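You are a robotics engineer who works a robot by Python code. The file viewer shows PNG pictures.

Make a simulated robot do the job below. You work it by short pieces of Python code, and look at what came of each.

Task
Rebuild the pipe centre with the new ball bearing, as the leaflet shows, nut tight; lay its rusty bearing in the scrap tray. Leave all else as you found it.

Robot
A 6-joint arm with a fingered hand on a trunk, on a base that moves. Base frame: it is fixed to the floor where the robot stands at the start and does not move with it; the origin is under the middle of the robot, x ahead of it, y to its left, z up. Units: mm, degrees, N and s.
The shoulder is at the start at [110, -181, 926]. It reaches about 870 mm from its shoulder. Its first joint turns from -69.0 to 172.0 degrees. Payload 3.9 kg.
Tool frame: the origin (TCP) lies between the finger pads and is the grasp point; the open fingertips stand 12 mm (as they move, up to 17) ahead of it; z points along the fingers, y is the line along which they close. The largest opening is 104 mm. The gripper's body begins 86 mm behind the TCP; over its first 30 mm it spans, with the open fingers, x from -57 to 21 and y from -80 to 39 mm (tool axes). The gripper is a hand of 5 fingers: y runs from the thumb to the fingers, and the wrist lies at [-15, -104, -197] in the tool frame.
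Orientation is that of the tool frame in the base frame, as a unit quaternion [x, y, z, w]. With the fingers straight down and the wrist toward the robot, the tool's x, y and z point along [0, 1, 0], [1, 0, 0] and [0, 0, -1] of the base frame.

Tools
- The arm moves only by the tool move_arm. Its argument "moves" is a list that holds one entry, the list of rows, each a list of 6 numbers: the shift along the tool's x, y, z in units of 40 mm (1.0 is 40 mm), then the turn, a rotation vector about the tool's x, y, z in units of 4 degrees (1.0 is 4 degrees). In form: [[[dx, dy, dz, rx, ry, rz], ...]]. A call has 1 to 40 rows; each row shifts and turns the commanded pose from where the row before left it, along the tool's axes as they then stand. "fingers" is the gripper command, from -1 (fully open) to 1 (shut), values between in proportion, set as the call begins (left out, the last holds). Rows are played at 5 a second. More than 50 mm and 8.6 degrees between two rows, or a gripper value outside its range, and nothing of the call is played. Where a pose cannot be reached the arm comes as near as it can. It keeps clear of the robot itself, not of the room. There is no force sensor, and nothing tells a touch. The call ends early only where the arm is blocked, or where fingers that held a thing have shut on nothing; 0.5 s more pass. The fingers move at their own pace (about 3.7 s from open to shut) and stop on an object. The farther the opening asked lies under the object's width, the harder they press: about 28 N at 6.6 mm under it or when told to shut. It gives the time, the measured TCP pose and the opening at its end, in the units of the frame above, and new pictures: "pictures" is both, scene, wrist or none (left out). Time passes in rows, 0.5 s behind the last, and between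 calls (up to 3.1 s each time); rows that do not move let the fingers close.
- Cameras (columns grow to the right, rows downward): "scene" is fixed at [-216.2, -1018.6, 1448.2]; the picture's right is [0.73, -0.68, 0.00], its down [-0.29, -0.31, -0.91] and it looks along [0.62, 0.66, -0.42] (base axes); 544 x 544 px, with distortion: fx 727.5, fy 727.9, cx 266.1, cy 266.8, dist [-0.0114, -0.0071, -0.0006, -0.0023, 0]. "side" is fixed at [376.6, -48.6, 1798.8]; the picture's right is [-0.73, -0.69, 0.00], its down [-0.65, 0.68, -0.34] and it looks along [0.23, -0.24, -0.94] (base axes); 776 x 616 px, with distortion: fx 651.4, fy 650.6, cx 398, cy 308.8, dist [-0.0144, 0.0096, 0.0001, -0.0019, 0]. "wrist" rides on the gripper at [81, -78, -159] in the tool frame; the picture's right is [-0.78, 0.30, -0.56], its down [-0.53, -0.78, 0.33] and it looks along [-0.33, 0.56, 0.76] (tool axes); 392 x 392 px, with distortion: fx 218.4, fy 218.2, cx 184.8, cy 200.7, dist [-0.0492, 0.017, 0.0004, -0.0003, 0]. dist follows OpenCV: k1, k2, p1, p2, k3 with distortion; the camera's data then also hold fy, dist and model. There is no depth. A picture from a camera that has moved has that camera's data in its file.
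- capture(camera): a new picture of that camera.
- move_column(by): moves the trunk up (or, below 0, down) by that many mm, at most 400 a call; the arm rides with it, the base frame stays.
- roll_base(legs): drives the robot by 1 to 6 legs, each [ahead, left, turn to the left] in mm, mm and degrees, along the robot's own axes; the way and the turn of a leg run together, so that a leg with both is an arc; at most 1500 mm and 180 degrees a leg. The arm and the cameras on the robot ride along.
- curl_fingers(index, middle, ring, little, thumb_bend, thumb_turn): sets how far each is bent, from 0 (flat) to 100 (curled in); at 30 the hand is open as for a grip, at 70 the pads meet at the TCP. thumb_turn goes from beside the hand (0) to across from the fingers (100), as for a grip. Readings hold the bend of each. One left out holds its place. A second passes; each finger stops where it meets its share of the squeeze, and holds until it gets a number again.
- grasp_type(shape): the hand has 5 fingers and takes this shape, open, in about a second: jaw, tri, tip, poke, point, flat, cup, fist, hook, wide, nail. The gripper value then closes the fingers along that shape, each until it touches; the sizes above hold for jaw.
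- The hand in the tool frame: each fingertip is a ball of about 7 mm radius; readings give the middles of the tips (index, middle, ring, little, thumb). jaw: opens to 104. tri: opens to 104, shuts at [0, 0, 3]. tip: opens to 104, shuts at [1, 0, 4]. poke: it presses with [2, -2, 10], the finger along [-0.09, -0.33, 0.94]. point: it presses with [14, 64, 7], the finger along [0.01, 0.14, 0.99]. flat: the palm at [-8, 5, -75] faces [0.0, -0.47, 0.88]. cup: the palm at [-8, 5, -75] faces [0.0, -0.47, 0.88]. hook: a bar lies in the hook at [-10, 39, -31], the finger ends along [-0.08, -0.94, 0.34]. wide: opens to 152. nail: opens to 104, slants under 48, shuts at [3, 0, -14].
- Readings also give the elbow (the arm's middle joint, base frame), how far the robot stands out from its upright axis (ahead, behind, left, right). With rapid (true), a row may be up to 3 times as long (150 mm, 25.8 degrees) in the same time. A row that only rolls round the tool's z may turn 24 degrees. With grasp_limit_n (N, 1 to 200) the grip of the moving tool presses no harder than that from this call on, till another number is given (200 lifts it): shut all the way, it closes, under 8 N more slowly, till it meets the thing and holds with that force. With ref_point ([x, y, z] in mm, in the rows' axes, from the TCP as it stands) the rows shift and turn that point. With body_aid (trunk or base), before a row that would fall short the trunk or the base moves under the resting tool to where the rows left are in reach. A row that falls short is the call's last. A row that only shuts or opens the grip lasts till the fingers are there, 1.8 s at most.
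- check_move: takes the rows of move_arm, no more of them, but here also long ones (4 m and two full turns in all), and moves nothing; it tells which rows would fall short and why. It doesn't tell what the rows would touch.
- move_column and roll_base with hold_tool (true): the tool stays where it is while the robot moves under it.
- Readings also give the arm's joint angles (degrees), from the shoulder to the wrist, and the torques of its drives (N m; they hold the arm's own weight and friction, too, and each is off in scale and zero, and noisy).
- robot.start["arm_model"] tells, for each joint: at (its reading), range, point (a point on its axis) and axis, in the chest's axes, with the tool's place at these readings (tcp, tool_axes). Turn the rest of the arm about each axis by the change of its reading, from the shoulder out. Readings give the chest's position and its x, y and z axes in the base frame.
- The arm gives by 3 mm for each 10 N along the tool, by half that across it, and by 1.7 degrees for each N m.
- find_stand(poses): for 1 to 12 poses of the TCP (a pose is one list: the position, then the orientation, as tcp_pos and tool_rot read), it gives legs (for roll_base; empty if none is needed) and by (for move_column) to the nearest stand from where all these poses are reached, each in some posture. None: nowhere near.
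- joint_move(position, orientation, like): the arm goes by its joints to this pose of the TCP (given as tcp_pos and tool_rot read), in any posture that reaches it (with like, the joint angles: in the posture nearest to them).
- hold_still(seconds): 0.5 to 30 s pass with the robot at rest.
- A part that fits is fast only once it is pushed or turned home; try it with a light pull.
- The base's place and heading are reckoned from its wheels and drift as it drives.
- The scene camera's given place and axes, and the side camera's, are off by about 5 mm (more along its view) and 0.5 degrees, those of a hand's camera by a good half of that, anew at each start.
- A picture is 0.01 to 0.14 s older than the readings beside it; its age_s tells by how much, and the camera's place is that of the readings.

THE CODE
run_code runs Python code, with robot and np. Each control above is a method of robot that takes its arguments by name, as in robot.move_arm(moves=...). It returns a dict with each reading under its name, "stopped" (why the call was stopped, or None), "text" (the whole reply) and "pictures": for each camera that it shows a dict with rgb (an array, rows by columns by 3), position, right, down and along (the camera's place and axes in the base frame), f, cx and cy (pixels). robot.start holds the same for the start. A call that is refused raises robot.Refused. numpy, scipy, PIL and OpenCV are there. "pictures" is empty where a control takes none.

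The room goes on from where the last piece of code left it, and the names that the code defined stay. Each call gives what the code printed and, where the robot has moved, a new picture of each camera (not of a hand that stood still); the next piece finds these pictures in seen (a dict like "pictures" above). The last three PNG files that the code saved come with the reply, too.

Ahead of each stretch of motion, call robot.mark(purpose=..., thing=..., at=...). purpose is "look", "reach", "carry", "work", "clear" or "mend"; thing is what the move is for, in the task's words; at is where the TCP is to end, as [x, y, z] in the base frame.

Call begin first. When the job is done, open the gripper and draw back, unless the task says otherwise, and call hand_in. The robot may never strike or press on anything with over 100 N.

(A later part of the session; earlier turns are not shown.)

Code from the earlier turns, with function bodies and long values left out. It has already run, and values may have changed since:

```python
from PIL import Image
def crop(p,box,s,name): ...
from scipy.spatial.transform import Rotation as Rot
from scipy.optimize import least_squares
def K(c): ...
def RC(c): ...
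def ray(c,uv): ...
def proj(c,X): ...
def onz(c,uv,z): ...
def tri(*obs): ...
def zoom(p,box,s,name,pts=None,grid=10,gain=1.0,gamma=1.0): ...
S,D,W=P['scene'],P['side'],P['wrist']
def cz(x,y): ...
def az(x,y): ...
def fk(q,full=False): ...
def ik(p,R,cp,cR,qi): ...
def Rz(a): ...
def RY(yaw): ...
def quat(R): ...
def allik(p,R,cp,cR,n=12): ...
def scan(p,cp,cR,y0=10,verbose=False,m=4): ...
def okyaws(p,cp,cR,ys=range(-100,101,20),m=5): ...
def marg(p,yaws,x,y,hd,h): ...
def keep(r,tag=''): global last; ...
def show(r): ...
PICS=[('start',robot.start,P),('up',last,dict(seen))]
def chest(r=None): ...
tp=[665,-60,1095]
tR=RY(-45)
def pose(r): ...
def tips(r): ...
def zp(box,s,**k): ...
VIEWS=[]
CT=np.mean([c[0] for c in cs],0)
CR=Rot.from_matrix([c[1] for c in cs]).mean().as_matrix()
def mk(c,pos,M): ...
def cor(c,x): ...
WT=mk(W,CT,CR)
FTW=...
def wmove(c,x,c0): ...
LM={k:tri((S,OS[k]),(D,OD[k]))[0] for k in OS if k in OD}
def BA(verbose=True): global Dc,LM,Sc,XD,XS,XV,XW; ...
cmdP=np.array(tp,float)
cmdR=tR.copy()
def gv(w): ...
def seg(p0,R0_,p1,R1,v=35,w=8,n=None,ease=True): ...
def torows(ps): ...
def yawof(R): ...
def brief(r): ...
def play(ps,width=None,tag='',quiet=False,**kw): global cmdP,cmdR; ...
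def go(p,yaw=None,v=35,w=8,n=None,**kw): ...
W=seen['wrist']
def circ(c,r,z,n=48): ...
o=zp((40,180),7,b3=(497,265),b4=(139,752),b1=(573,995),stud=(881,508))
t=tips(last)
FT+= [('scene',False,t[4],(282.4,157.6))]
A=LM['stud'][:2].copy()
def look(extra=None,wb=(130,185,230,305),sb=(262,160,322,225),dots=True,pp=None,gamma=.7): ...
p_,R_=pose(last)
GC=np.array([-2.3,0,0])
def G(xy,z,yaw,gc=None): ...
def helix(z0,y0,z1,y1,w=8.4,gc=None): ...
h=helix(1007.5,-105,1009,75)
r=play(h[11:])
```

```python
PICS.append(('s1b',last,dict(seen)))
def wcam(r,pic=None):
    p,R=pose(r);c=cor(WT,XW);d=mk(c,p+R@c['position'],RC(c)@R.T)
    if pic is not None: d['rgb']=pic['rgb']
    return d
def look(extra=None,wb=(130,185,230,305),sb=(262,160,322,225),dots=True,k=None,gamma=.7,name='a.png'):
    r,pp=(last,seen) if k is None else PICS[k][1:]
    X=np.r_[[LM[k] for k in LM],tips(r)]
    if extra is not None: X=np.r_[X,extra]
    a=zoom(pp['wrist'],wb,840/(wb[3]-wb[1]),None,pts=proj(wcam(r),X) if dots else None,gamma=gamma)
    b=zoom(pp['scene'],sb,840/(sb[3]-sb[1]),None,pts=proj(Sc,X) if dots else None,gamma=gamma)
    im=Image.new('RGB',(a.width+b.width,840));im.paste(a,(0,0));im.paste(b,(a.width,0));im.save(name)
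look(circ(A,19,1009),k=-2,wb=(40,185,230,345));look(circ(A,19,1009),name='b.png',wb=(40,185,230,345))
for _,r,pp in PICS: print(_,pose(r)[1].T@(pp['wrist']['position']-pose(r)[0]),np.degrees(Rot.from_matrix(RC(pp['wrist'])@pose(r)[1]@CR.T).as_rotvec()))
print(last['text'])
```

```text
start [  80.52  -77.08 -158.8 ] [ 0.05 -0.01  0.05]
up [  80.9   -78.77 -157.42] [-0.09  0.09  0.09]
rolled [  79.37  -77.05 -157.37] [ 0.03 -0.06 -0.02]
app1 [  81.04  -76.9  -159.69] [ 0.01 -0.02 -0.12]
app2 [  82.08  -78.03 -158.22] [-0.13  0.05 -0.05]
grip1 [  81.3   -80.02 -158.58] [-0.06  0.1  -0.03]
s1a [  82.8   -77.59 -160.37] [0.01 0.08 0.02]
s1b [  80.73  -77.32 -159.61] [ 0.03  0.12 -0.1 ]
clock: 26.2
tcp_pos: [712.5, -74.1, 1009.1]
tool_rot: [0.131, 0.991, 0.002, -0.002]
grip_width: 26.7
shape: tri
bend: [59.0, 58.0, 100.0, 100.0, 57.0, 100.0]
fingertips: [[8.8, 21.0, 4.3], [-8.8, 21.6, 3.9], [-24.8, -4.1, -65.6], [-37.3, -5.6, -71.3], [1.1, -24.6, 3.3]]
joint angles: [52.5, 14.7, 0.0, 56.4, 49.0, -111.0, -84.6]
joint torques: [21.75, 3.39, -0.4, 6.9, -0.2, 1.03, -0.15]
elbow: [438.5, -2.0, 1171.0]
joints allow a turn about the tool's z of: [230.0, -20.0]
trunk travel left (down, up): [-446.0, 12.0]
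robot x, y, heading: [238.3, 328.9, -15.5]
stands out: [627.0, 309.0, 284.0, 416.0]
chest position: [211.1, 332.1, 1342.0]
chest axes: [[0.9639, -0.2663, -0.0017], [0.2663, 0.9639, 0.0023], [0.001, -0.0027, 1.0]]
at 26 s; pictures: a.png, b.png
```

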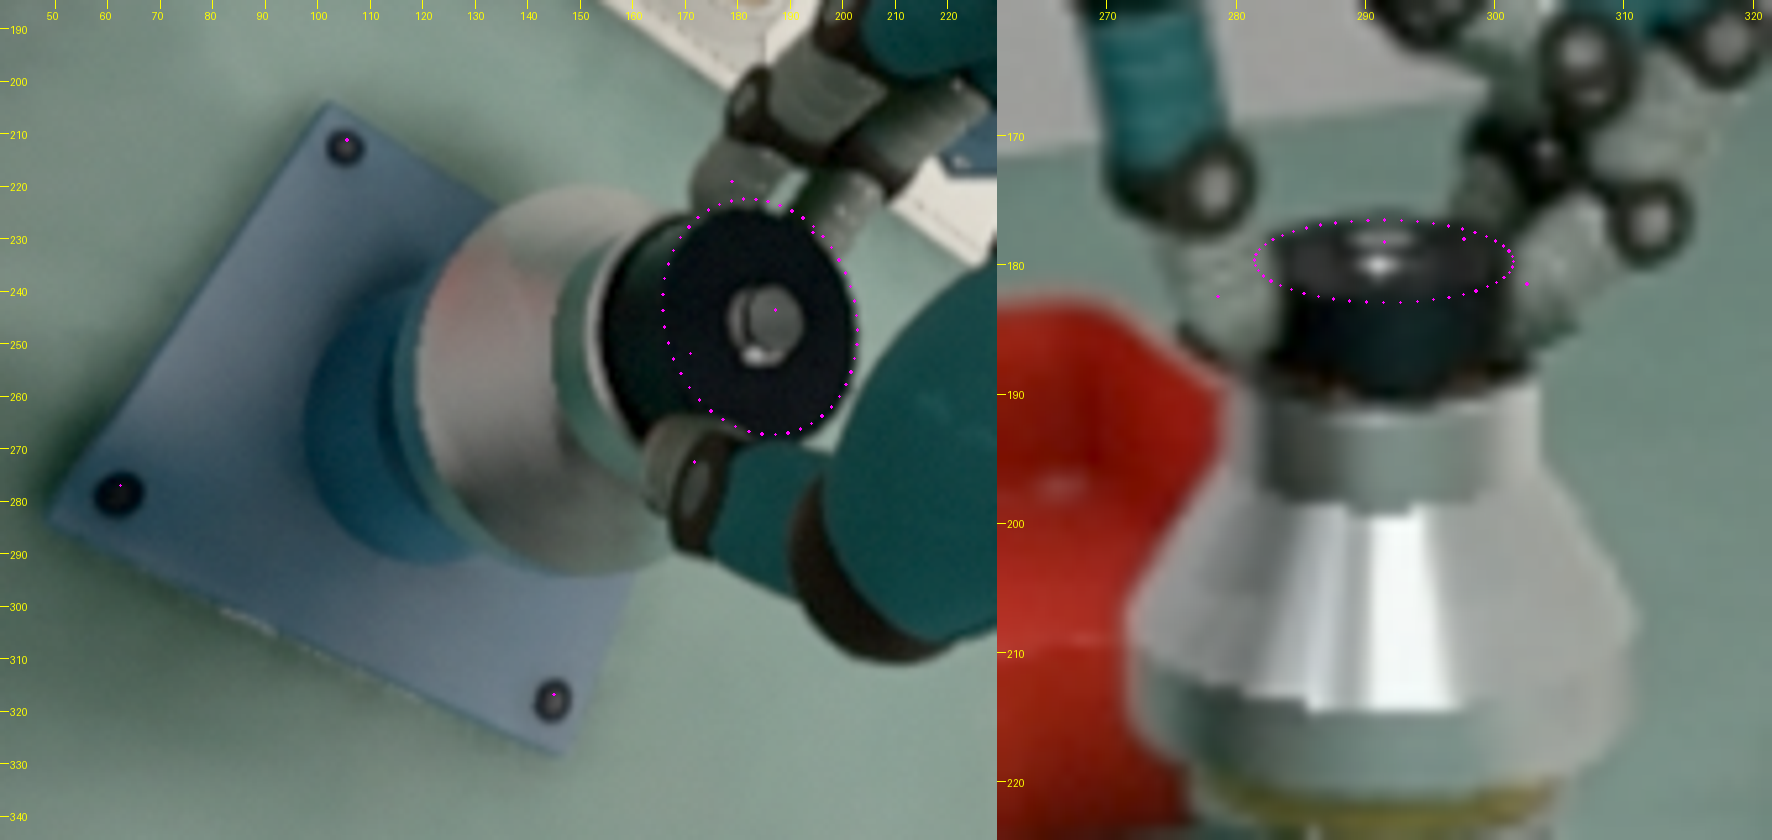

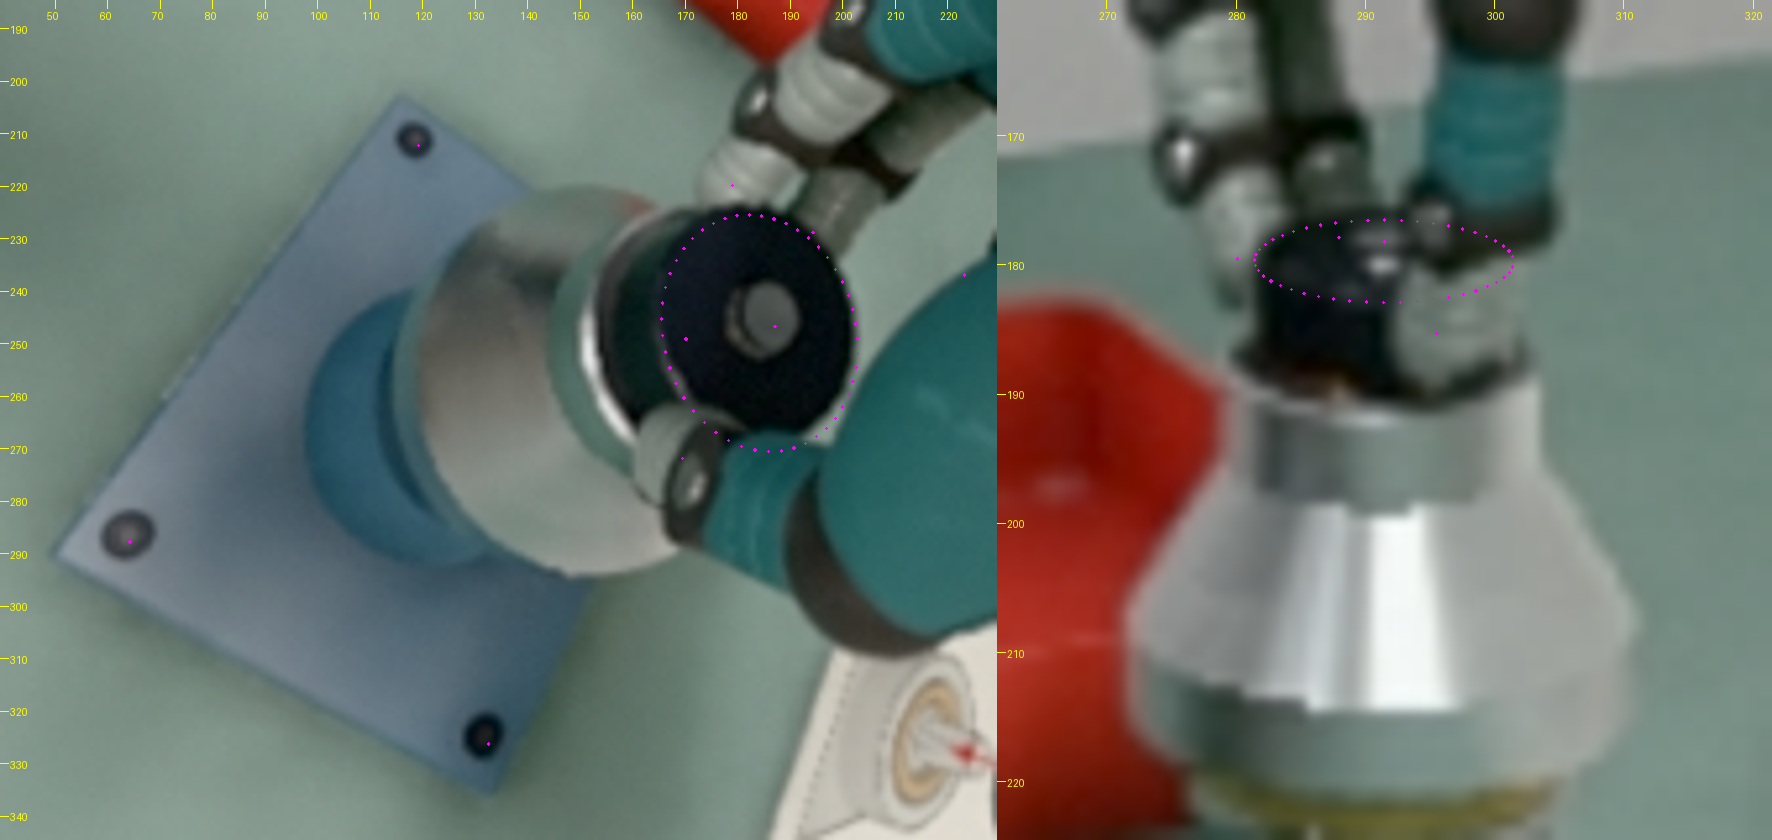

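```python
def torows(ps,ref=None):
    ref=np.zeros(3) if ref is None else np.array(ref,float)
    rows=[];p,R=cmdP,cmdR
    for p1,R1 in ps:
        row=np.r_[R.T@(p1+R1@ref-p-R@ref)/40,np.degrees(Rot.from_matrix(R.T@R1).as_rotvec())/4]
        row[np.abs(row)<1e-7]=0
        rows.append([float(a) for a in row]);p,R=p1,R1
    return rows
def play(ps,width=None,tag='',quiet=False,ref=None,**kw):
    global cmdP,cmdR
    if width is not None: kw['fingers']=gv(width)
    if ref is not None: kw['ref_point']=[float(a) for a in ref]
    r=robot.move_arm(moves=[torows(ps,ref)],**kw)
    cmdP,cmdR=np.array(ps[-1][0],float),ps[-1][1].copy()
    r['cmd']=(cmdP.copy(),cmdR.copy())
    keep(r,tag)
    if r['pictures']: PICS.append((tag,r,r['pictures']))
    if not quiet: brief(r)
    if r['stopped']: raise RuntimeError(r['text'])
    return r
here=lambda:[(cmdP.copy(),cmdR.copy())]
Y0,Y1=-122,78
turned=180
def unscrew(z,rise=1.0):
    global turned
    play(here()+helix(cmdP[2],yawof(cmdR),cmdP[2],Y0,w=16)+([G(A,z,Y0)] if abs(z-cmdP[2])>.05 else []),width=50,ref=GC,pictures='both',tag='open%d'%turned)
    turned+=Y1-Y0
    play(here()+helix(z,Y0,z+rise,Y1),width=20,grasp_limit_n=12,ref=GC,pictures='both',tag='end%d'%turned)
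unscrew(1008.5)
look(circ(A,19,1009),k=-2,wb=(40,185,230,345));look(circ(A,19,1009),k=-1,name='b.png',wb=(40,185,230,345))
```

```text
t 30.4 tcp [ 715.2  -75.6 1011.2] err [-2.52  1.49  2.7 ] yaw -122.3 rerr [ 0.    0.   -0.27] w 50.5 stop None
   tips [8.0, 32.1, 3.2] [-8.8, 32.1, 3.6] [0.6, -33.3, 3.3] tq [19.65, -0.89, -0.44, 5.35, -1.29, -0.06, 0.03]
t 36.7 tcp [ 711.1  -74.2 1010.9] err [-2.42  1.2   1.4 ] yaw 78.2 rerr [ 0.2  -0.25  0.18] w 29.7 stop None
   tips [9.2, 20.4, 4.1] [-8.4, 22.5, 5.1] [1.0, -23.9, 3.1] tq [20.77, 2.9, -0.54, 6.23, -0.51, 1.61, -0.31]
at 37 s; pictures: scene, wrist, side, a.png, b.png
```

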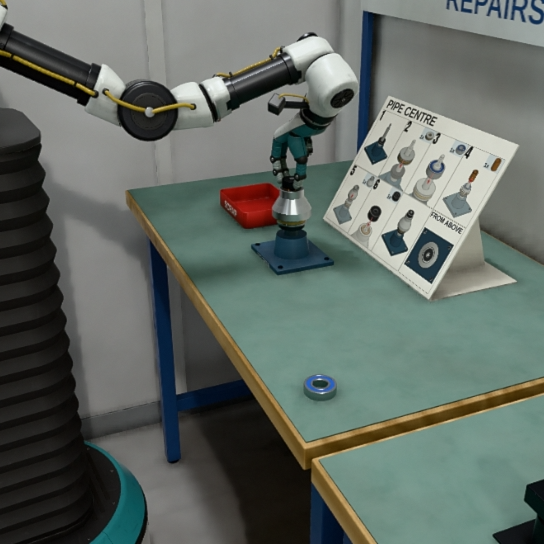

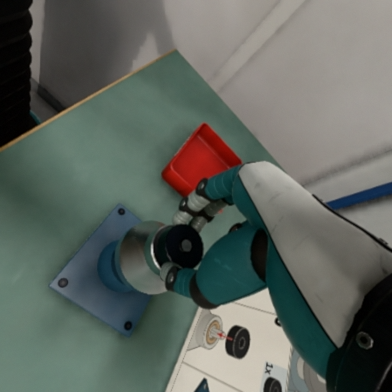

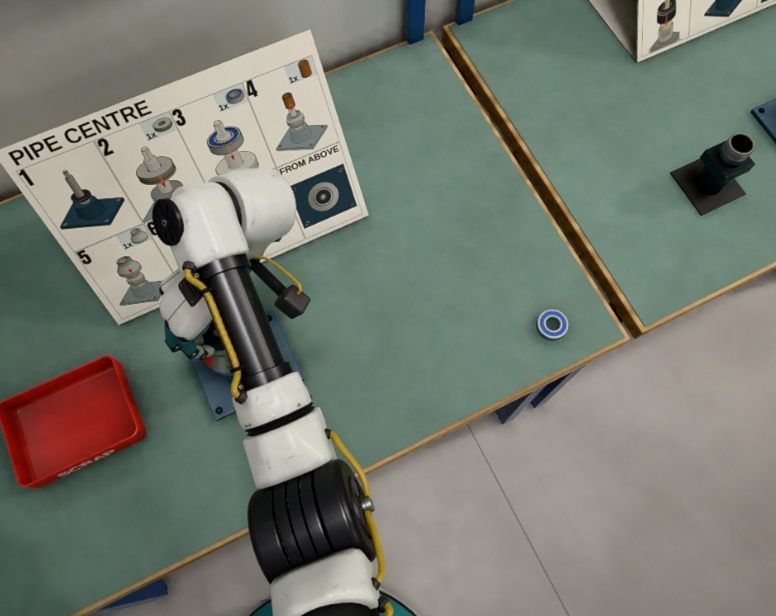

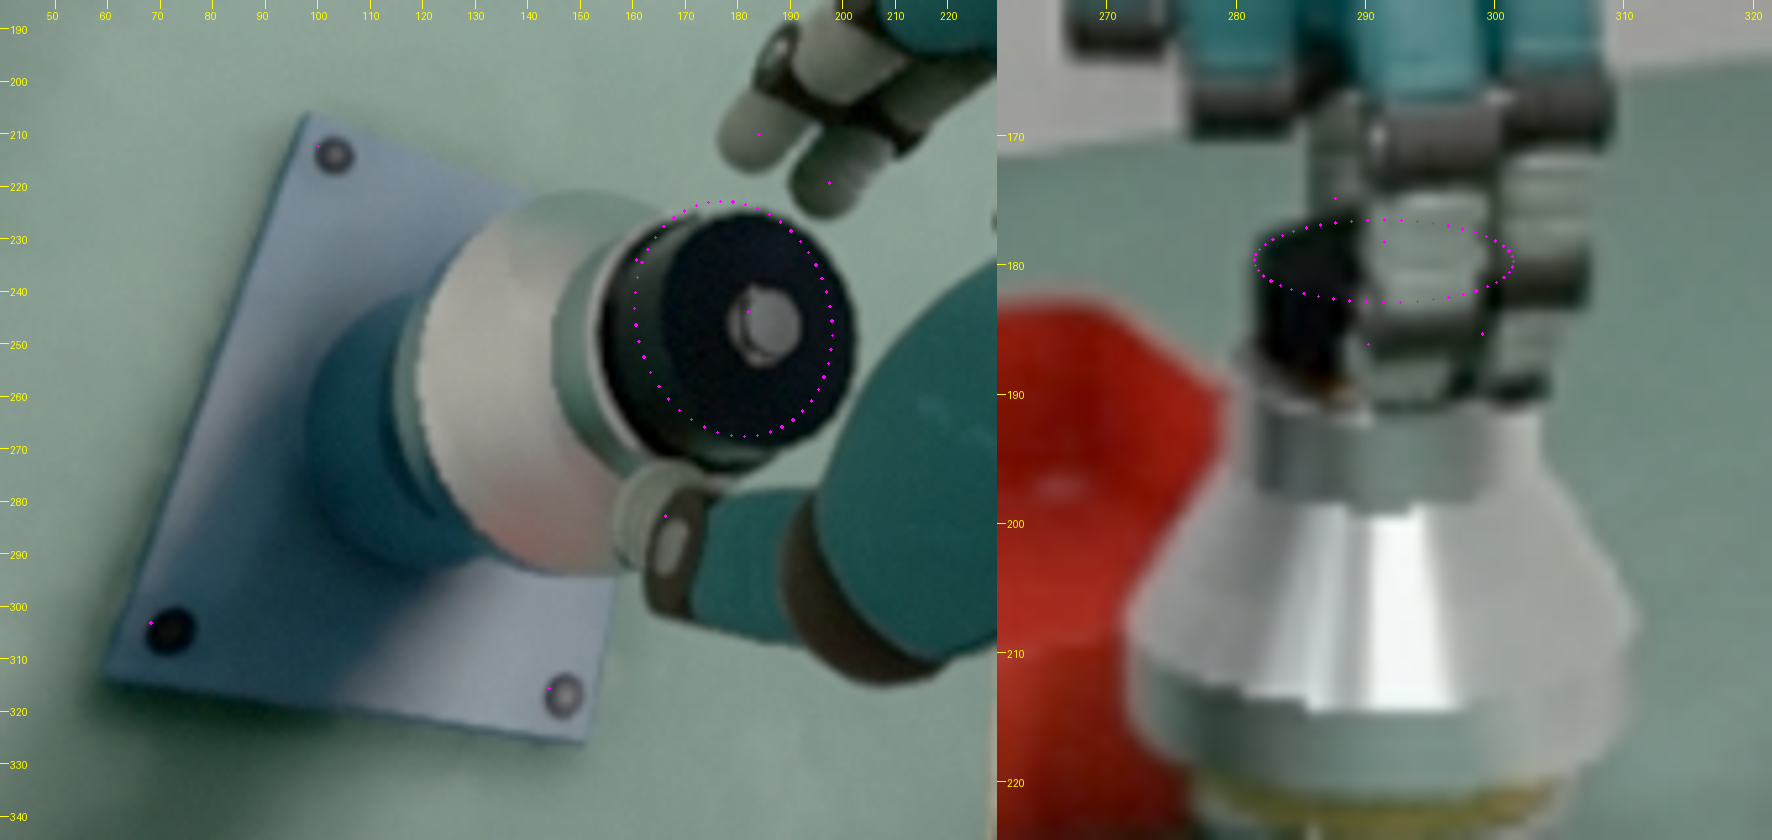

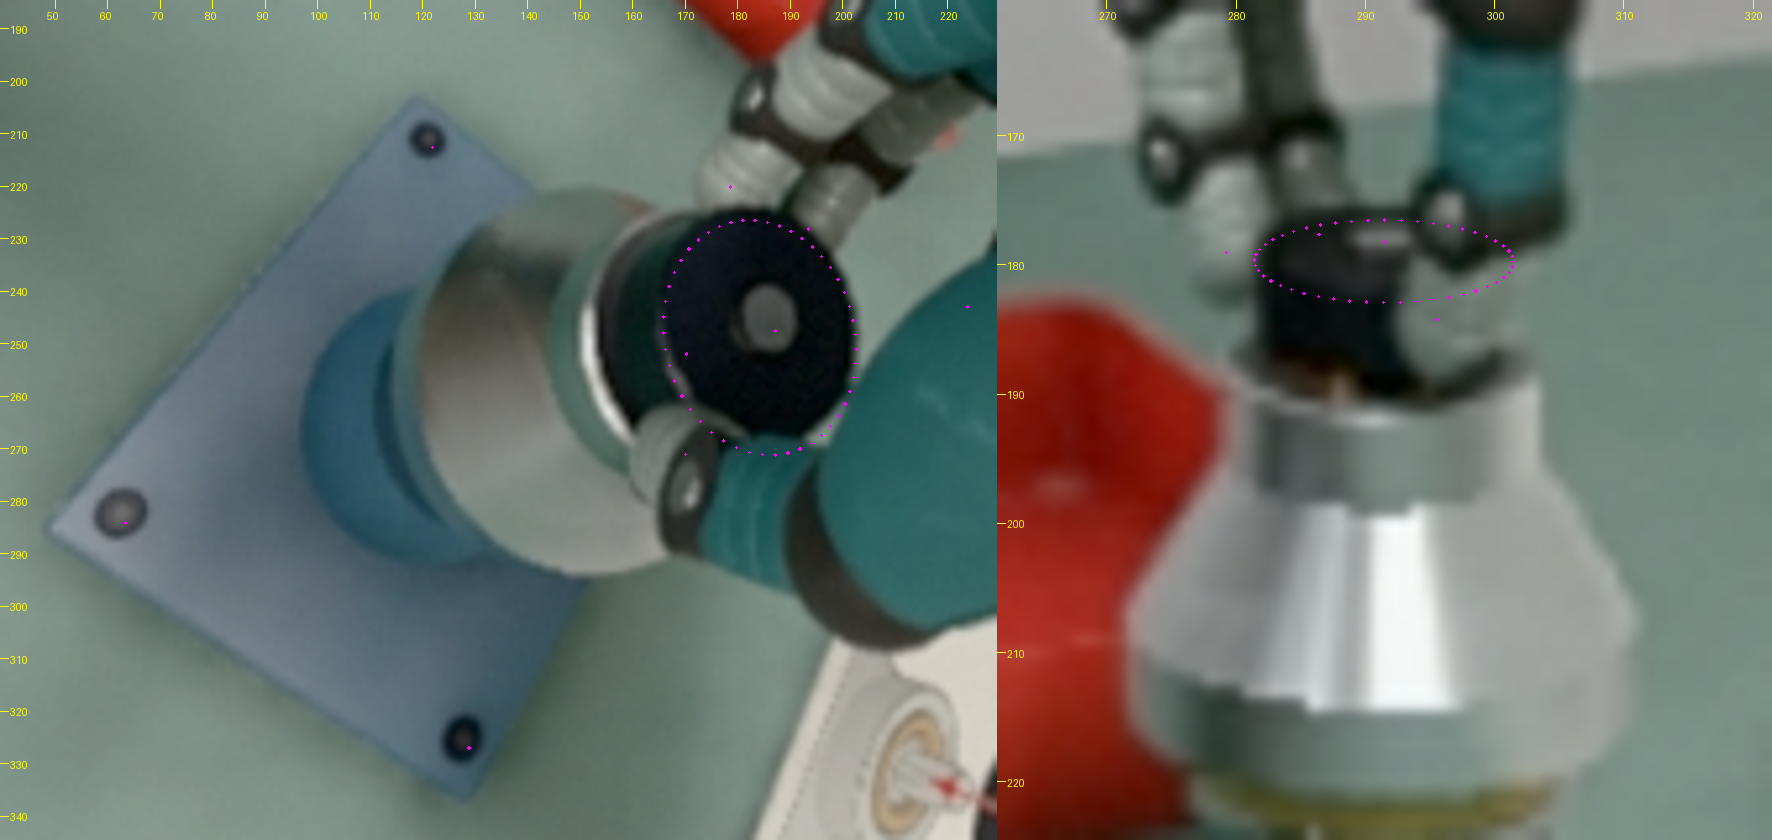

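```python
from scipy.ndimage import map_coordinates,gaussian_filter
def cpose(r): return r['cmd'] if 'cmd' in r else pose(r)
PICS[3][1]['cmd']=(np.array(tp,float),tR)
def wcam(r):
    p,R=cpose(r);c=cor(WT,XW);return mk(c,p+R@c['position'],RC(c)@R.T)
def wnom(r):
    p,R=cpose(r);return mk(WT,p+R@CT,CR@R.T)
def tips(r): 
    p,R=cpose(r); return np.array(r['fingertips'])@R.T+p
def edges(rgb,uv,rad=2.5,sign=0,closed=True,gam=1.0):
    t=np.roll(uv,-1,0)-np.roll(uv,1,0)
    if not closed: t[0]=t[1];t[-1]=t[-2]
    n=np.c_[t[:,1],-t[:,0]];n/=np.linalg.norm(n,axis=1)[:,None]
    if closed and np.mean(np.sum(n*(uv-uv.mean(0)),1))<0: n=-n
    s=np.arange(-rad-.5,rad+.51,.1);Q=uv[:,None]+n[:,None]*s[None,:,None]
    im=255*(rgb/255.)**gam
    V=np.stack([map_coordinates(im[...,c],[Q[...,1],Q[...,0]],order=3,mode='nearest') for c in range(3)],-1)
    g=V[:,10:]-V[:,:-10];ss=s[5:-5]
    m=np.linalg.norm(g,axis=2) if sign==0 else sign*g.sum(2)/1.73
    i=m.argmax(1);st=m.max(1)*((i>0)&(i<len(ss)-1))
    return uv+n*ss[i][:,None],n,st
def blob(c,rgb,X,r):
    uv=proj(c,circ(X,r,X[2],24));d=np.zeros(2)
    for it in range(3):
        e,n,st=edges(rgb,uv+d,2.)
        ok=st>4
        if ok.sum()<16: return None
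        s=least_squares(lambda x:(np.sum((e-uv-x[:2])*n,1)-x[2])[ok],np.r_[d,0],loss='soft_l1',f_scale=.2);d=s.x[:2]
    if np.median(np.abs(s.fun))>.25 or np.abs(d).max()>3: return None
    return tuple(proj(c,X)[0]+d)
VIEWS[3]=(wnom(PICS[3][1]),False,VIEWS[3][2]);VIEWS[4]=(wnom(PICS[4][1]),False,VIEWS[4][2])
studs={5:(130+408/7-.5,185+420/7-.5),6:(40+776/5.25-.5,185+320/5.25-.5),7:(40+771/5.25-.5,185+315/5.25-.5),8:(40+773/5.25-.5,185+322/5.25-.5),9:(40+770/5.25-.5,185+318/5.25-.5)}
for k in range(5,10):
    _,r,pp=PICS[k];c=wcam(r);o={}
    for b in ('b1','b2','b3','b4'):
        uv=proj(c,LM[b])[0]
        if np.linalg.norm(uv-[160,255])<45: continue
        x=blob(c,pp['wrist']['rgb'],LM[b],5.)
        if x: o[b]=x
    o['stud']=studs[k]
    print(k,{b:(np.array(v)-proj(c,LM[b])[0]) for b,v in o.items()})
    VIEWS.append((wnom(r),False,o))
FTW=FTW[:3]
BA()
```

```text
5 {'b1': array([1.81, 0.23]), 'b3': array([1.93, 1.02]), 'stud': array([2.61, 1.09])}
6 {'b1': array([0.26, 0.72]), 'b2': array([0.03, 0.16]), 'b4': array([-0.11,  0.77]), 'stud': array([0.49, 0.6 ])}
7 {'b1': array([-0.13,  0.54]), 'b2': array([0.57, 0.55]), 'b3': array([0.15, 0.18]), 'stud': array([ 0.07, -0.51])}
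8 {'b1': array([0.5 , 0.49]), 'b3': array([0.45, 1.34]), 'b4': array([1.26, 1.  ]), 'stud': array([0.11, 0.92])}
9 {'b1': array([-0.19,  0.4 ]), 'b2': array([ 0.06, -0.13]), 'b3': array([-0.76, -0.14]), 'stud': array([ 0.21, -0.05])}
scene 0.62
side 0.69
view 0.37 [-0.23 -0.01 -0.03  0.02  0.07  0.04]
view 0.45 [ 0.   -0.09  0.02 -0.01 -0.01 -0.06]
view 0.41 [-0.05  0.08 -0.07  0.02  0.1   0.09]
view 0.25 [-0.35 -0.19 -0.16 -0.04  0.09 -0.07]
view 0.41 [ 0.24 -0.57  0.07 -0.05  0.03 -0.01]
view 0.28 [ 0.82  0.14 -0.36  0.03 -0.06  0.02]
view 0.15 [-0.21  0.05 -0.11 -0.03  0.01 -0.  ]
view 0.23 [-0.    0.18  0.01  0.12  0.05 -0.04]
view 0.42 [-0.56  0.    0.56 -0.07 -0.02 -0.03]
view 0.35 [ 0.1   0.31  0.06  0.01 -0.08  0.06]
tip [ 0.17 -0.22] tip [0.11 0.48] tip [-0.48  0.48] tip [-0.23 -0.58] tip [-0.13 -0.09] tip [-0.37  0.1 ] tip [1.26 0.18] tip [0.44 0.43] tipw [-0.15  1.28] tipw [ 0.08 -0.03] tipw [0.62 1.7 ] 
 [-1.75 -3.44  8.8   0.35  0.59 -0.09] [-3.13  0.09  6.9   0.07  0.1  -0.35] 
XW [-1.45 -2.32  5.62  0.05 -0.13  0.04] [0.52 0.45 0.78 0.1  0.08 0.12] [-1.28 -1.87  0.    0.    0.   -0.18]
stud [ 715.15  -75.35 1012.7 ] [0.21 0.19 0.72]
b1 [690.87  -3.18 862.16] [0.31 0.32 0.89]
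b2 [ 648.85 -112.77  862.19] [0.32 0.32 0.89]
b3 [ 739.87 -147.82  862.27] [0.34 0.32 0.9 ]
brg [ 420.34 -432.21  863.03] [1.29 1.24 0.95]
mat [ 327.7  -496.08  847.45] [1.58 1.57 1.01]
mat2 [ 314.84 -529.67  847.63] [1.7  1.66 1.1 ]
leafBL [901.62  13.05 855.18] [1.01 0.7  1.54]
leafBR [ 752.18 -378.68  855.85] [0.98 0.8  1.07]
leafTR [ 892.61 -431.54 1116.2 ] [1.21 1.12 1.  ]
eye [ 803.76 -334.66  911.65] [0.85 0.76 0.98]
b4 [781.96 -37.82 862.35] [0.36 0.35 0.92]
leafTL [1040.96  -39.37 1116.17] [1.99 1.47 1.41]
at 37 s; pictures: none, as the robot has not moved
```

```python
A=LM['stud'][:2].copy()
def nutrise(rgb,guess):
    a=np.radians(np.linspace(0,360,90,endpoint=False))
    def z(rgb,g):
        uv=proj(Sc,circ(A,19,1009.5+g,90));e,n,st=edges(rgb,uv,2.,sign=1)
        ok=(uv[:,0]>282.5)&(uv[:,0]<288.3)&(n[:,1]<0)&(st>10)
        return g+np.median((np.sum((e-uv)*n,1)/(-n[:,1]))[ok])/0.49
    return z(rgb,guess)-z(S['rgb'],0)
for k,g in ((5,0),(6,.4),(8,1)): print(k,nutrise(PICS[k][2]['scene']['rgb'],g))
def unscrew(z,rise=1.0):
    global turned
    # let go, swing back about the point now gripped, then grip and turn
    c=cmdP+cmdR@GC;y=yawof(cmdR);n=int(np.ceil(abs(y-Y0)/17))+1;wt=np.ones(n);wt[0]=wt[-1]=.5;s=np.cumsum(wt)/wt.sum()
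    ps=[G(c,c[2],y+(Y0-y)*a) for a in s[:-1]]+[G(A,z,Y0)]
    r=play(here()+ps,width=50,ref=GC,pictures='both',tag='open%d'%turned,quiet=True)
    print('turned',turned,'rise',nutrise(r['pictures']['scene']['rgb'],turned/360*1.75))
    turned+=Y1-Y0
    play(here()+helix(z,Y0,z+rise,Y1),width=20,grasp_limit_n=12,ref=GC,pictures='both',tag='end%d'%turned)
unscrew(1009.5,1.3);unscrew(1010.5,1.3)
look(circ(A,19,1009.5),k=-2);look(circ(A,19,1009.5),k=-1,name='b.png')
```

```text
5 -0.3043636078334506
6 -0.0005516599826035362
8 0.5903461091777009
turned 380 rise 1.6588895289253203
t 46.9 tcp [ 713.5  -74.8 1011.4] err [0.6  0.07 0.6 ] yaw 77.8 rerr [ 0.11 -0.01 -0.17] w 29.9 stop None
   tips [8.5, 20.8, 3.6] [-9.4, 23.1, 5.5] [1.0, -25.1, 2.7] tq [23.21, 3.87, -0.43, 7.6, -0.32, 1.33, -0.18]
turned 580 rise 2.824828112795959
t 57.4 tcp [ 712.2  -74.3 1013.7] err [-0.7   0.57  1.9 ] yaw 77.8 rerr [ 0.1  -0.13 -0.17] w 30.9 stop None
   tips [8.1, 21.0, 4.3] [-8.4, 24.2, 3.1] [2.2, -24.3, 3.3] tq [22.4, 4.51, -0.39, 6.65, -0.34, 1.14, -0.19]
at 57 s; pictures: scene, wrist, side, a.png, b.png
```

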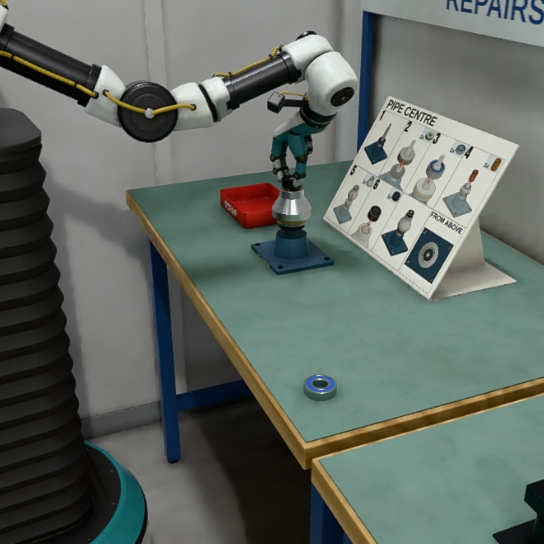

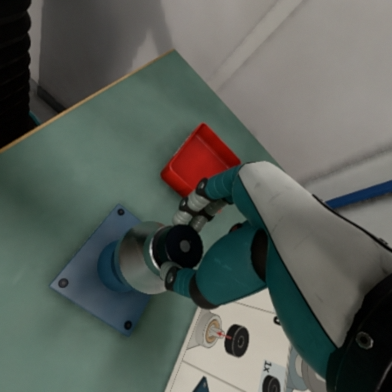

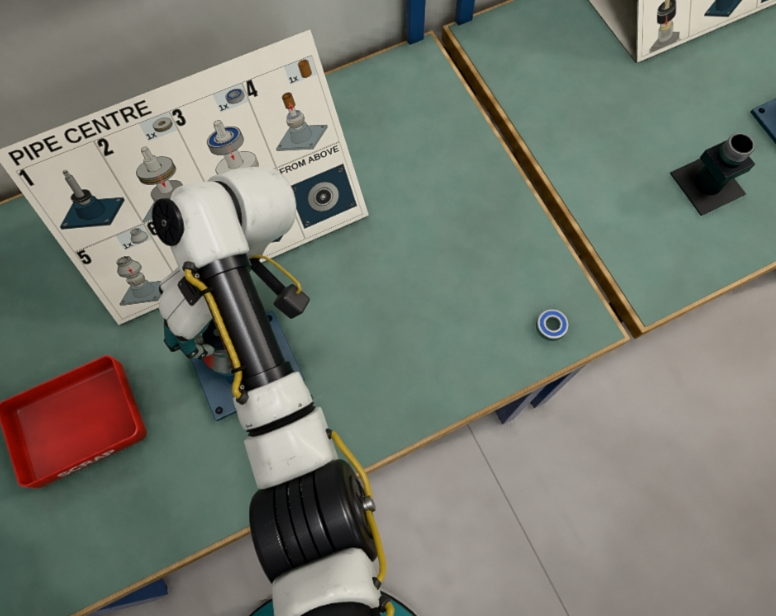

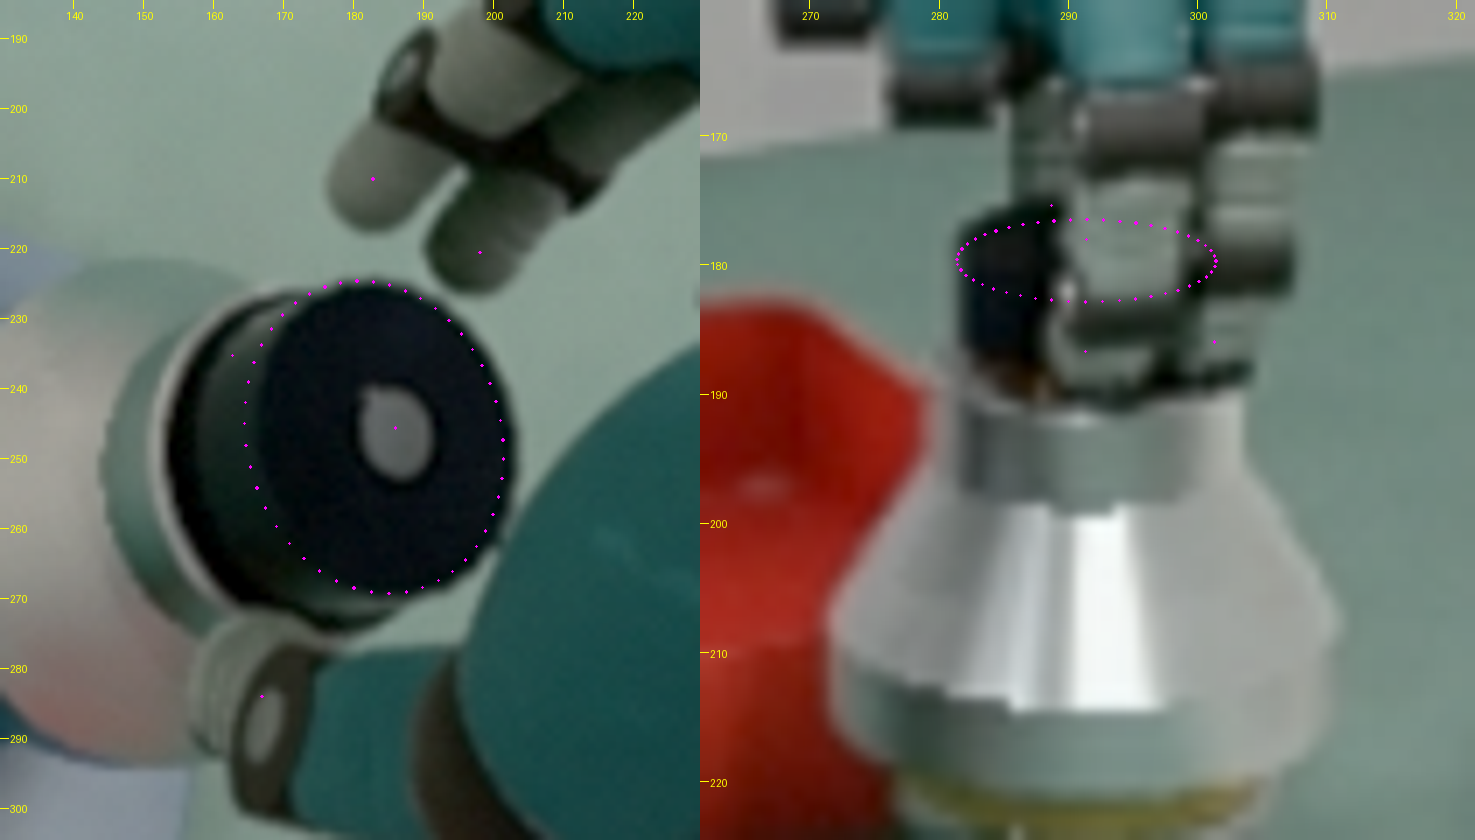

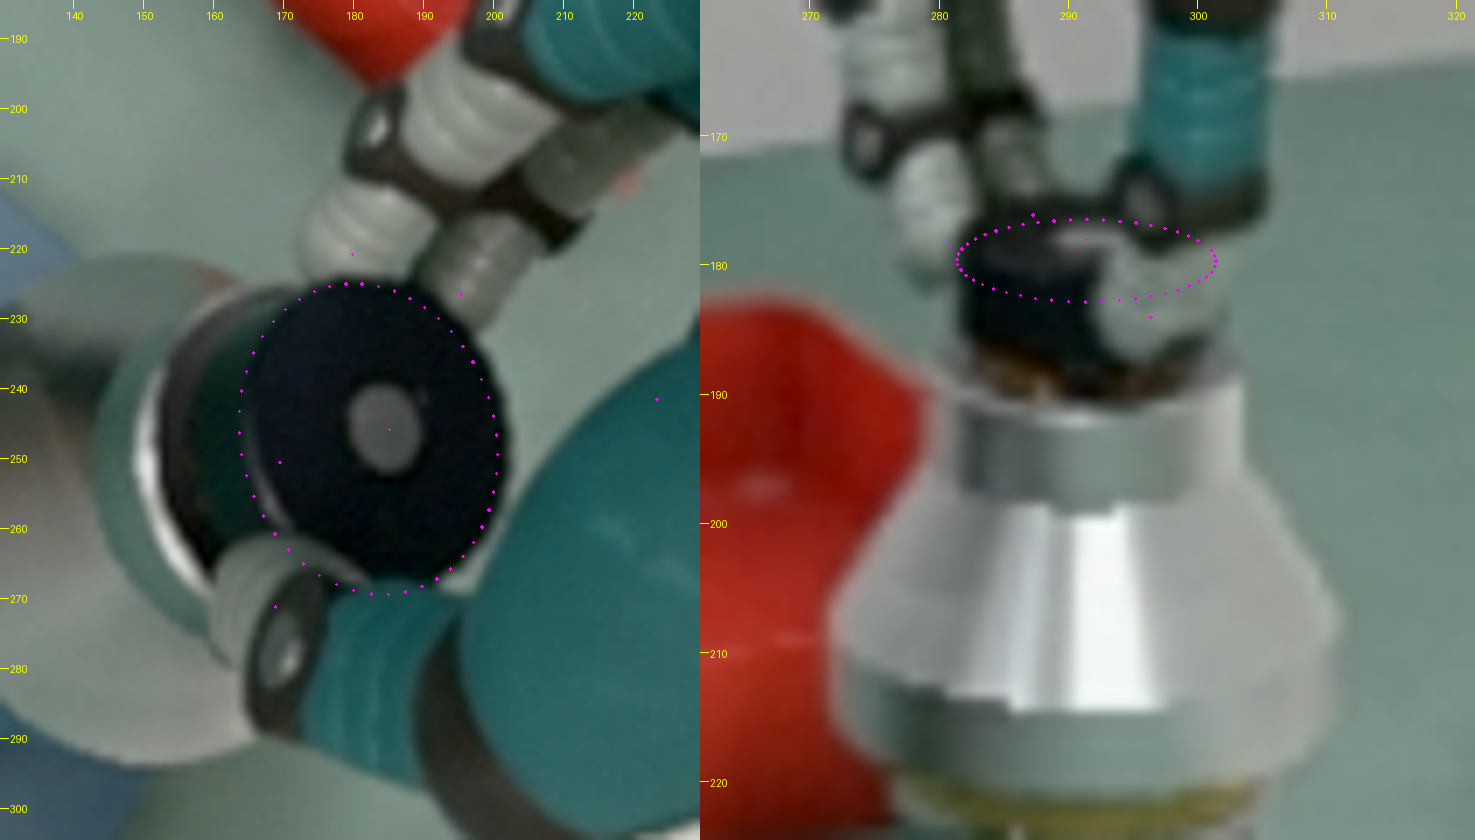

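```python
def nutrise(rgb,guess,cols=(282.5,288.3)):
    def z(rgb,g):
        uv=proj(Sc,circ(A,19,1009.5+g,180));e,n,st=edges(rgb,uv,2.,sign=1)
        ok=(uv[:,0]>cols[0])&(uv[:,0]<cols[1])&(n[:,1]<0)&(st>8)
        return g+np.median((np.sum((e-uv)*n,1)/(-n[:,1]))[ok])/0.49
    return z(rgb,guess)-z(S['rgb'],0)
print(turned,nutrise(seen['scene']['rgb'],4,(289.3,291.3)))
for i in range(3):
    ex=turned/360*1.75
    unscrew(1006.5+ex,3.2)
    ex=turned/360*1.75;m=nutrise(last['pictures']['scene']['rgb'],ex+1,(289.3,291.3))
    print('  end: expected',ex,'measured',m)
    if not abs(m-ex)<1.0: break
look(circ(A,19,1009.5+ex),k=-2);look(circ(A,19,1009.5+ex),k=-1,name='b.png')
```

```text
780 3.898074640060947
turned 780 rise 3.78766908660453
t 67.7 tcp [ 713.7  -73.5 1014.7] err [0.8  1.37 1.21] yaw 77.9 rerr [ 0.57 -0.06 -0.06] w 31.0 stop None
   tips [8.2, 21.0, 3.7] [-8.5, 23.5, 5.1] [-0.1, -25.0, 2.2] tq [20.64, 3.98, -0.5, 6.36, -0.33, 0.8, -0.15]
  end: expected 4.763888888888889 measured 5.151563537029984
turned 980 rise 4.580020139950294
t 78.0 tcp [ 712.7  -75.3 1015.2] err [-0.2  -0.43  0.74] yaw 77.7 rerr [ 0.11 -0.01 -0.29] w 32.0 stop None
   tips [8.8, 21.9, 4.0] [-7.7, 24.1, 4.6] [0.8, -24.0, 3.2] tq [22.03, 1.67, -0.38, 6.58, 0.06, 1.33, -0.21]
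  end: expected 5.736111111111111 measured 5.919661156391088
turned 1180 rise 5.944087511505989
t 88.4 tcp [ 712.7  -74.2 1014.7] err [-0.2   0.67 -0.74] yaw 77.7 rerr [ 0.23 -0.02 -0.29] w 30.4 stop None
   tips [9.3, 20.6, 4.0] [-8.1, 24.4, 4.9] [-1.0, -23.8, 3.0] tq [22.81, 3.13, -0.47, 7.26, -0.02, 0.65, -0.09]
  end: expected 6.708333333333334 measured 6.4832146265593735
at 88 s; pictures: scene, wrist, side, a.png, b.png
```

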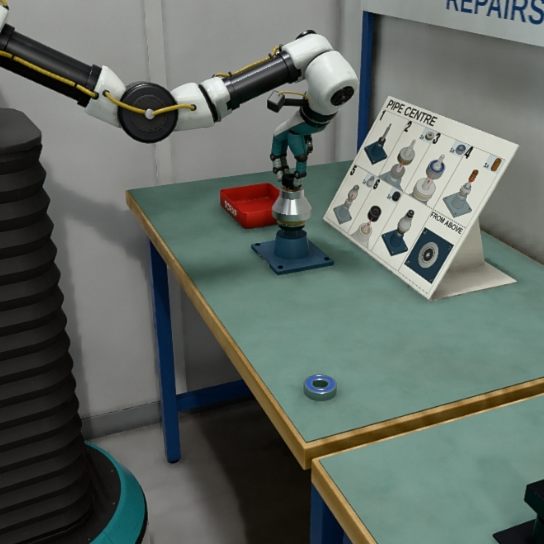

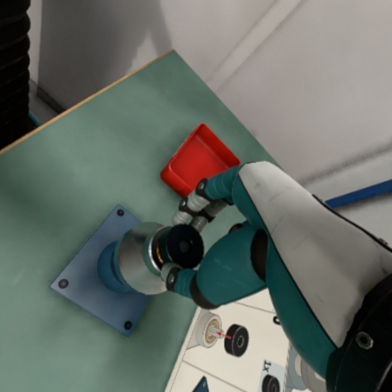

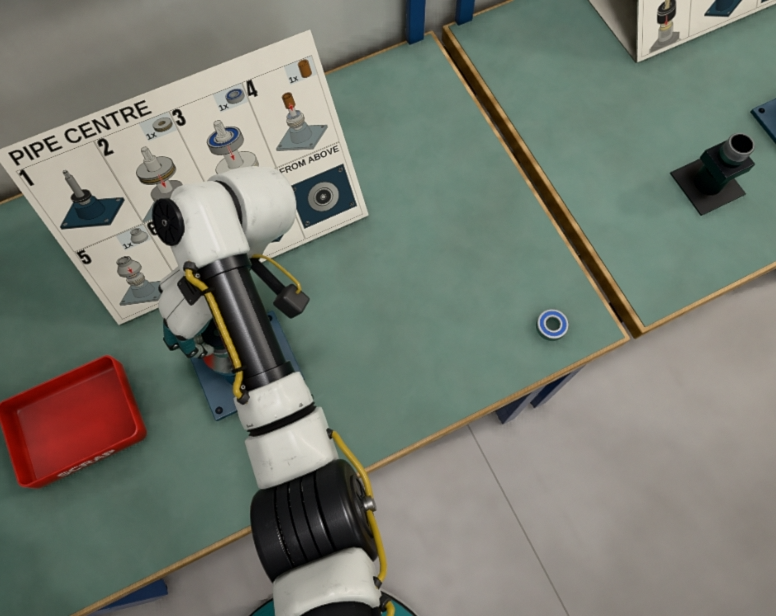

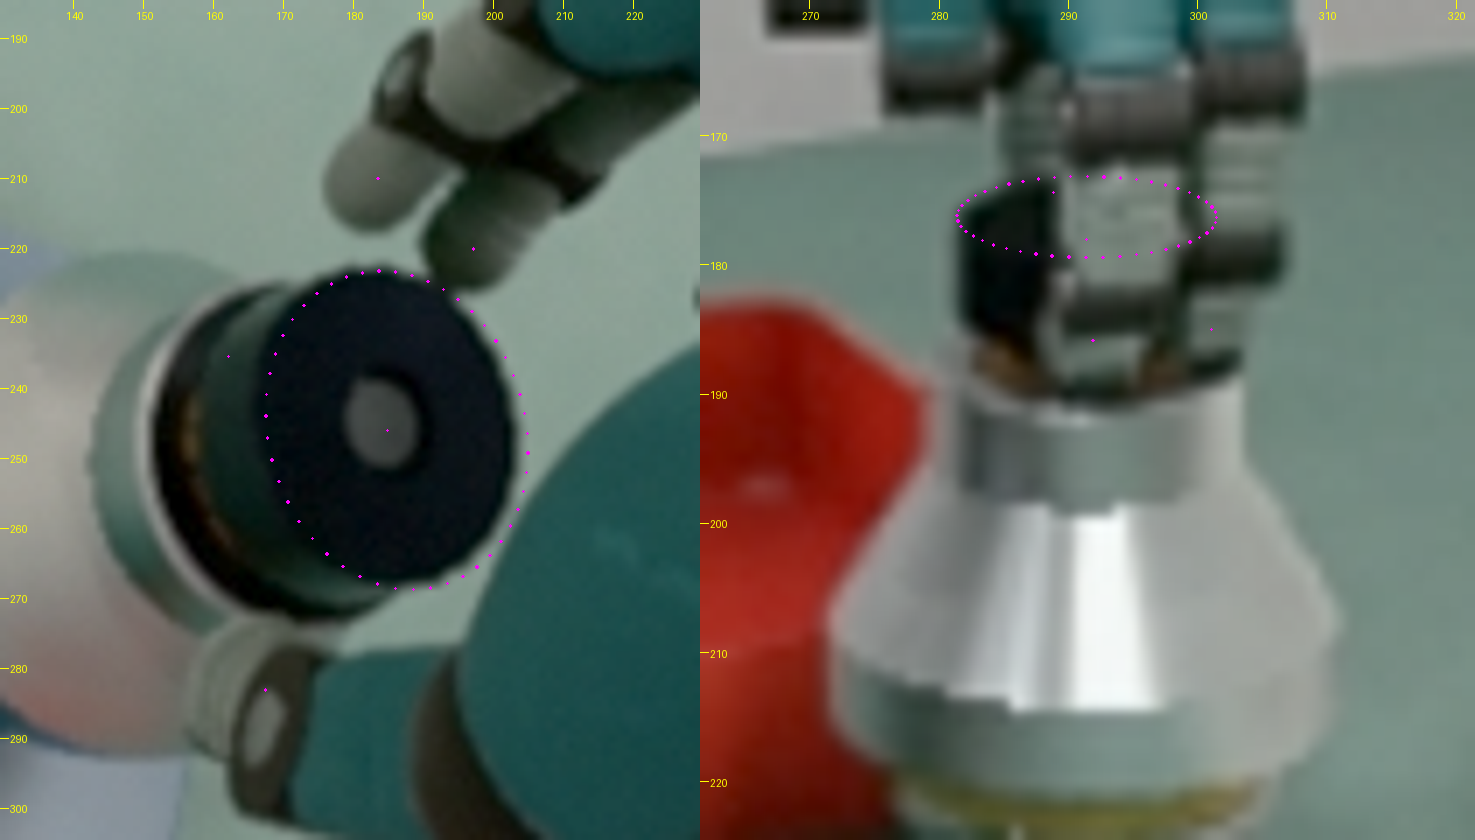

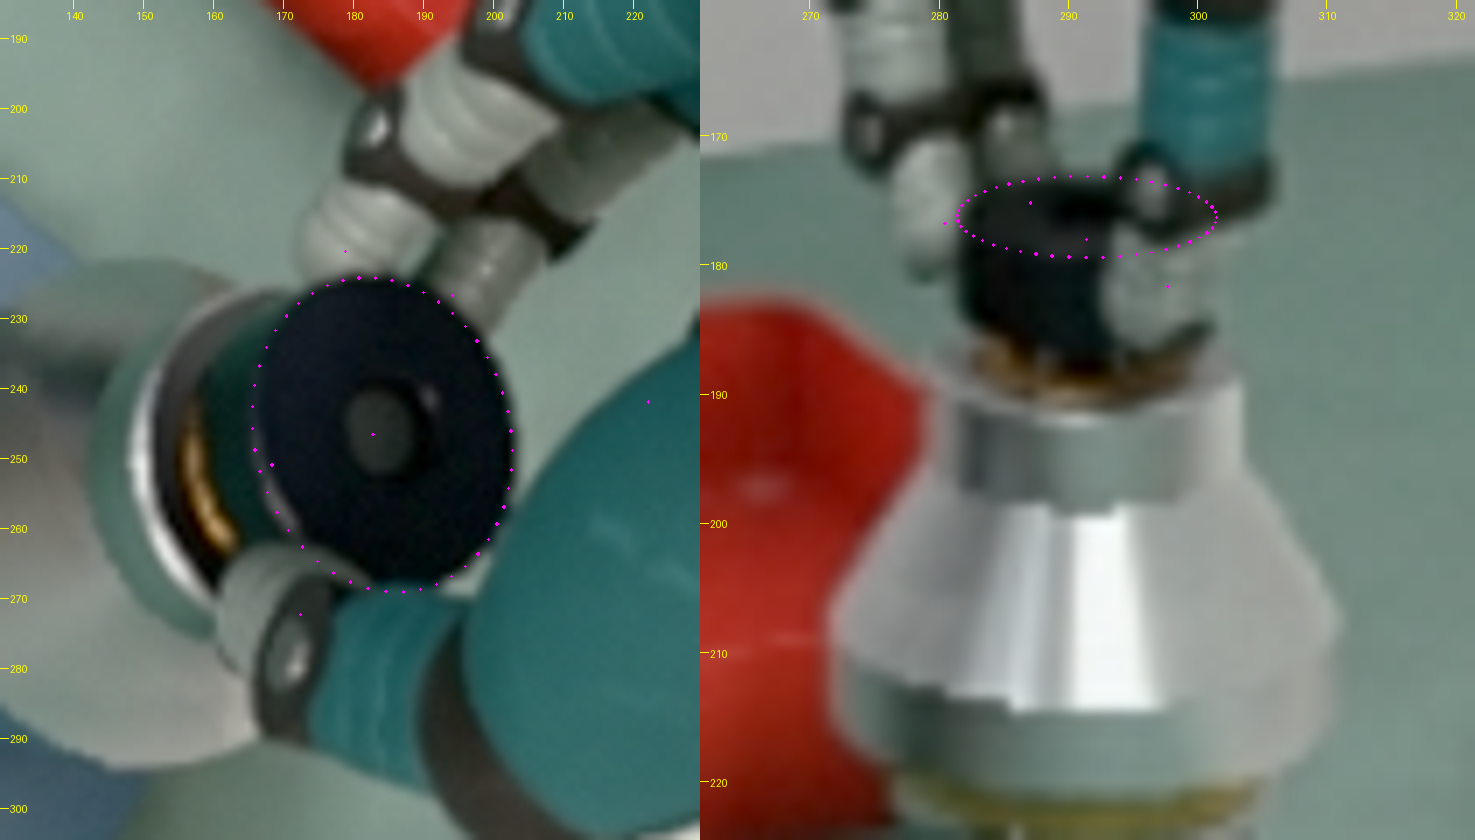

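```python
def more(n):
    global ex
    for i in range(n):
        ex=turned/360*1.75
        unscrew(1006.5+ex,3.2)
        mo=nutrise(PICS[-2][2]['scene']['rgb'],ex)-ex
        ex=turned/360*1.75;m=nutrise(last['pictures']['scene']['rgb'],ex+1,(289.3,291.3))
        print('  end: expected',ex,'measured',m)
        if not (abs(m-ex)<0.9 and abs(mo)<.8): break
    look(circ(A,19,1009.5+ex),k=-2);look(circ(A,19,1009.5+ex),k=-1,name='b.png')
more(5)
```

```text
turned 1380 rise 6.708152536870041
t 98.6 tcp [ 712.1  -74.3 1014.9] err [-0.8   0.57 -1.51] yaw 77.5 rerr [ 0.01  0.11 -0.52] w 31.1 stop None
   tips [9.1, 21.2, 4.0] [-7.9, 22.9, 4.0] [0.6, -25.1, 3.7] tq [22.52, 2.86, -0.36, 6.91, -0.06, 1.25, -0.17]
  end: expected 7.680555555555556 measured 7.251503503445512
turned 1580 rise 6.845409709846351
t 108.9 tcp [ 713.6  -74.  1016.6] err [ 0.7   0.87 -0.78] yaw 77.3 rerr [ 0.46 -0.05 -0.74] w 30.8 stop None
   tips [9.2, 21.1, 4.3] [-8.9, 23.0, 4.5] [1.7, -25.4, 3.5] tq [21.45, 2.25, -0.45, 6.29, -0.03, 0.64, -0.05]
  end: expected 8.652777777777779 measured 9.040452425918874
at 109 s; pictures: scene, wrist, side, a.png, b.png
```

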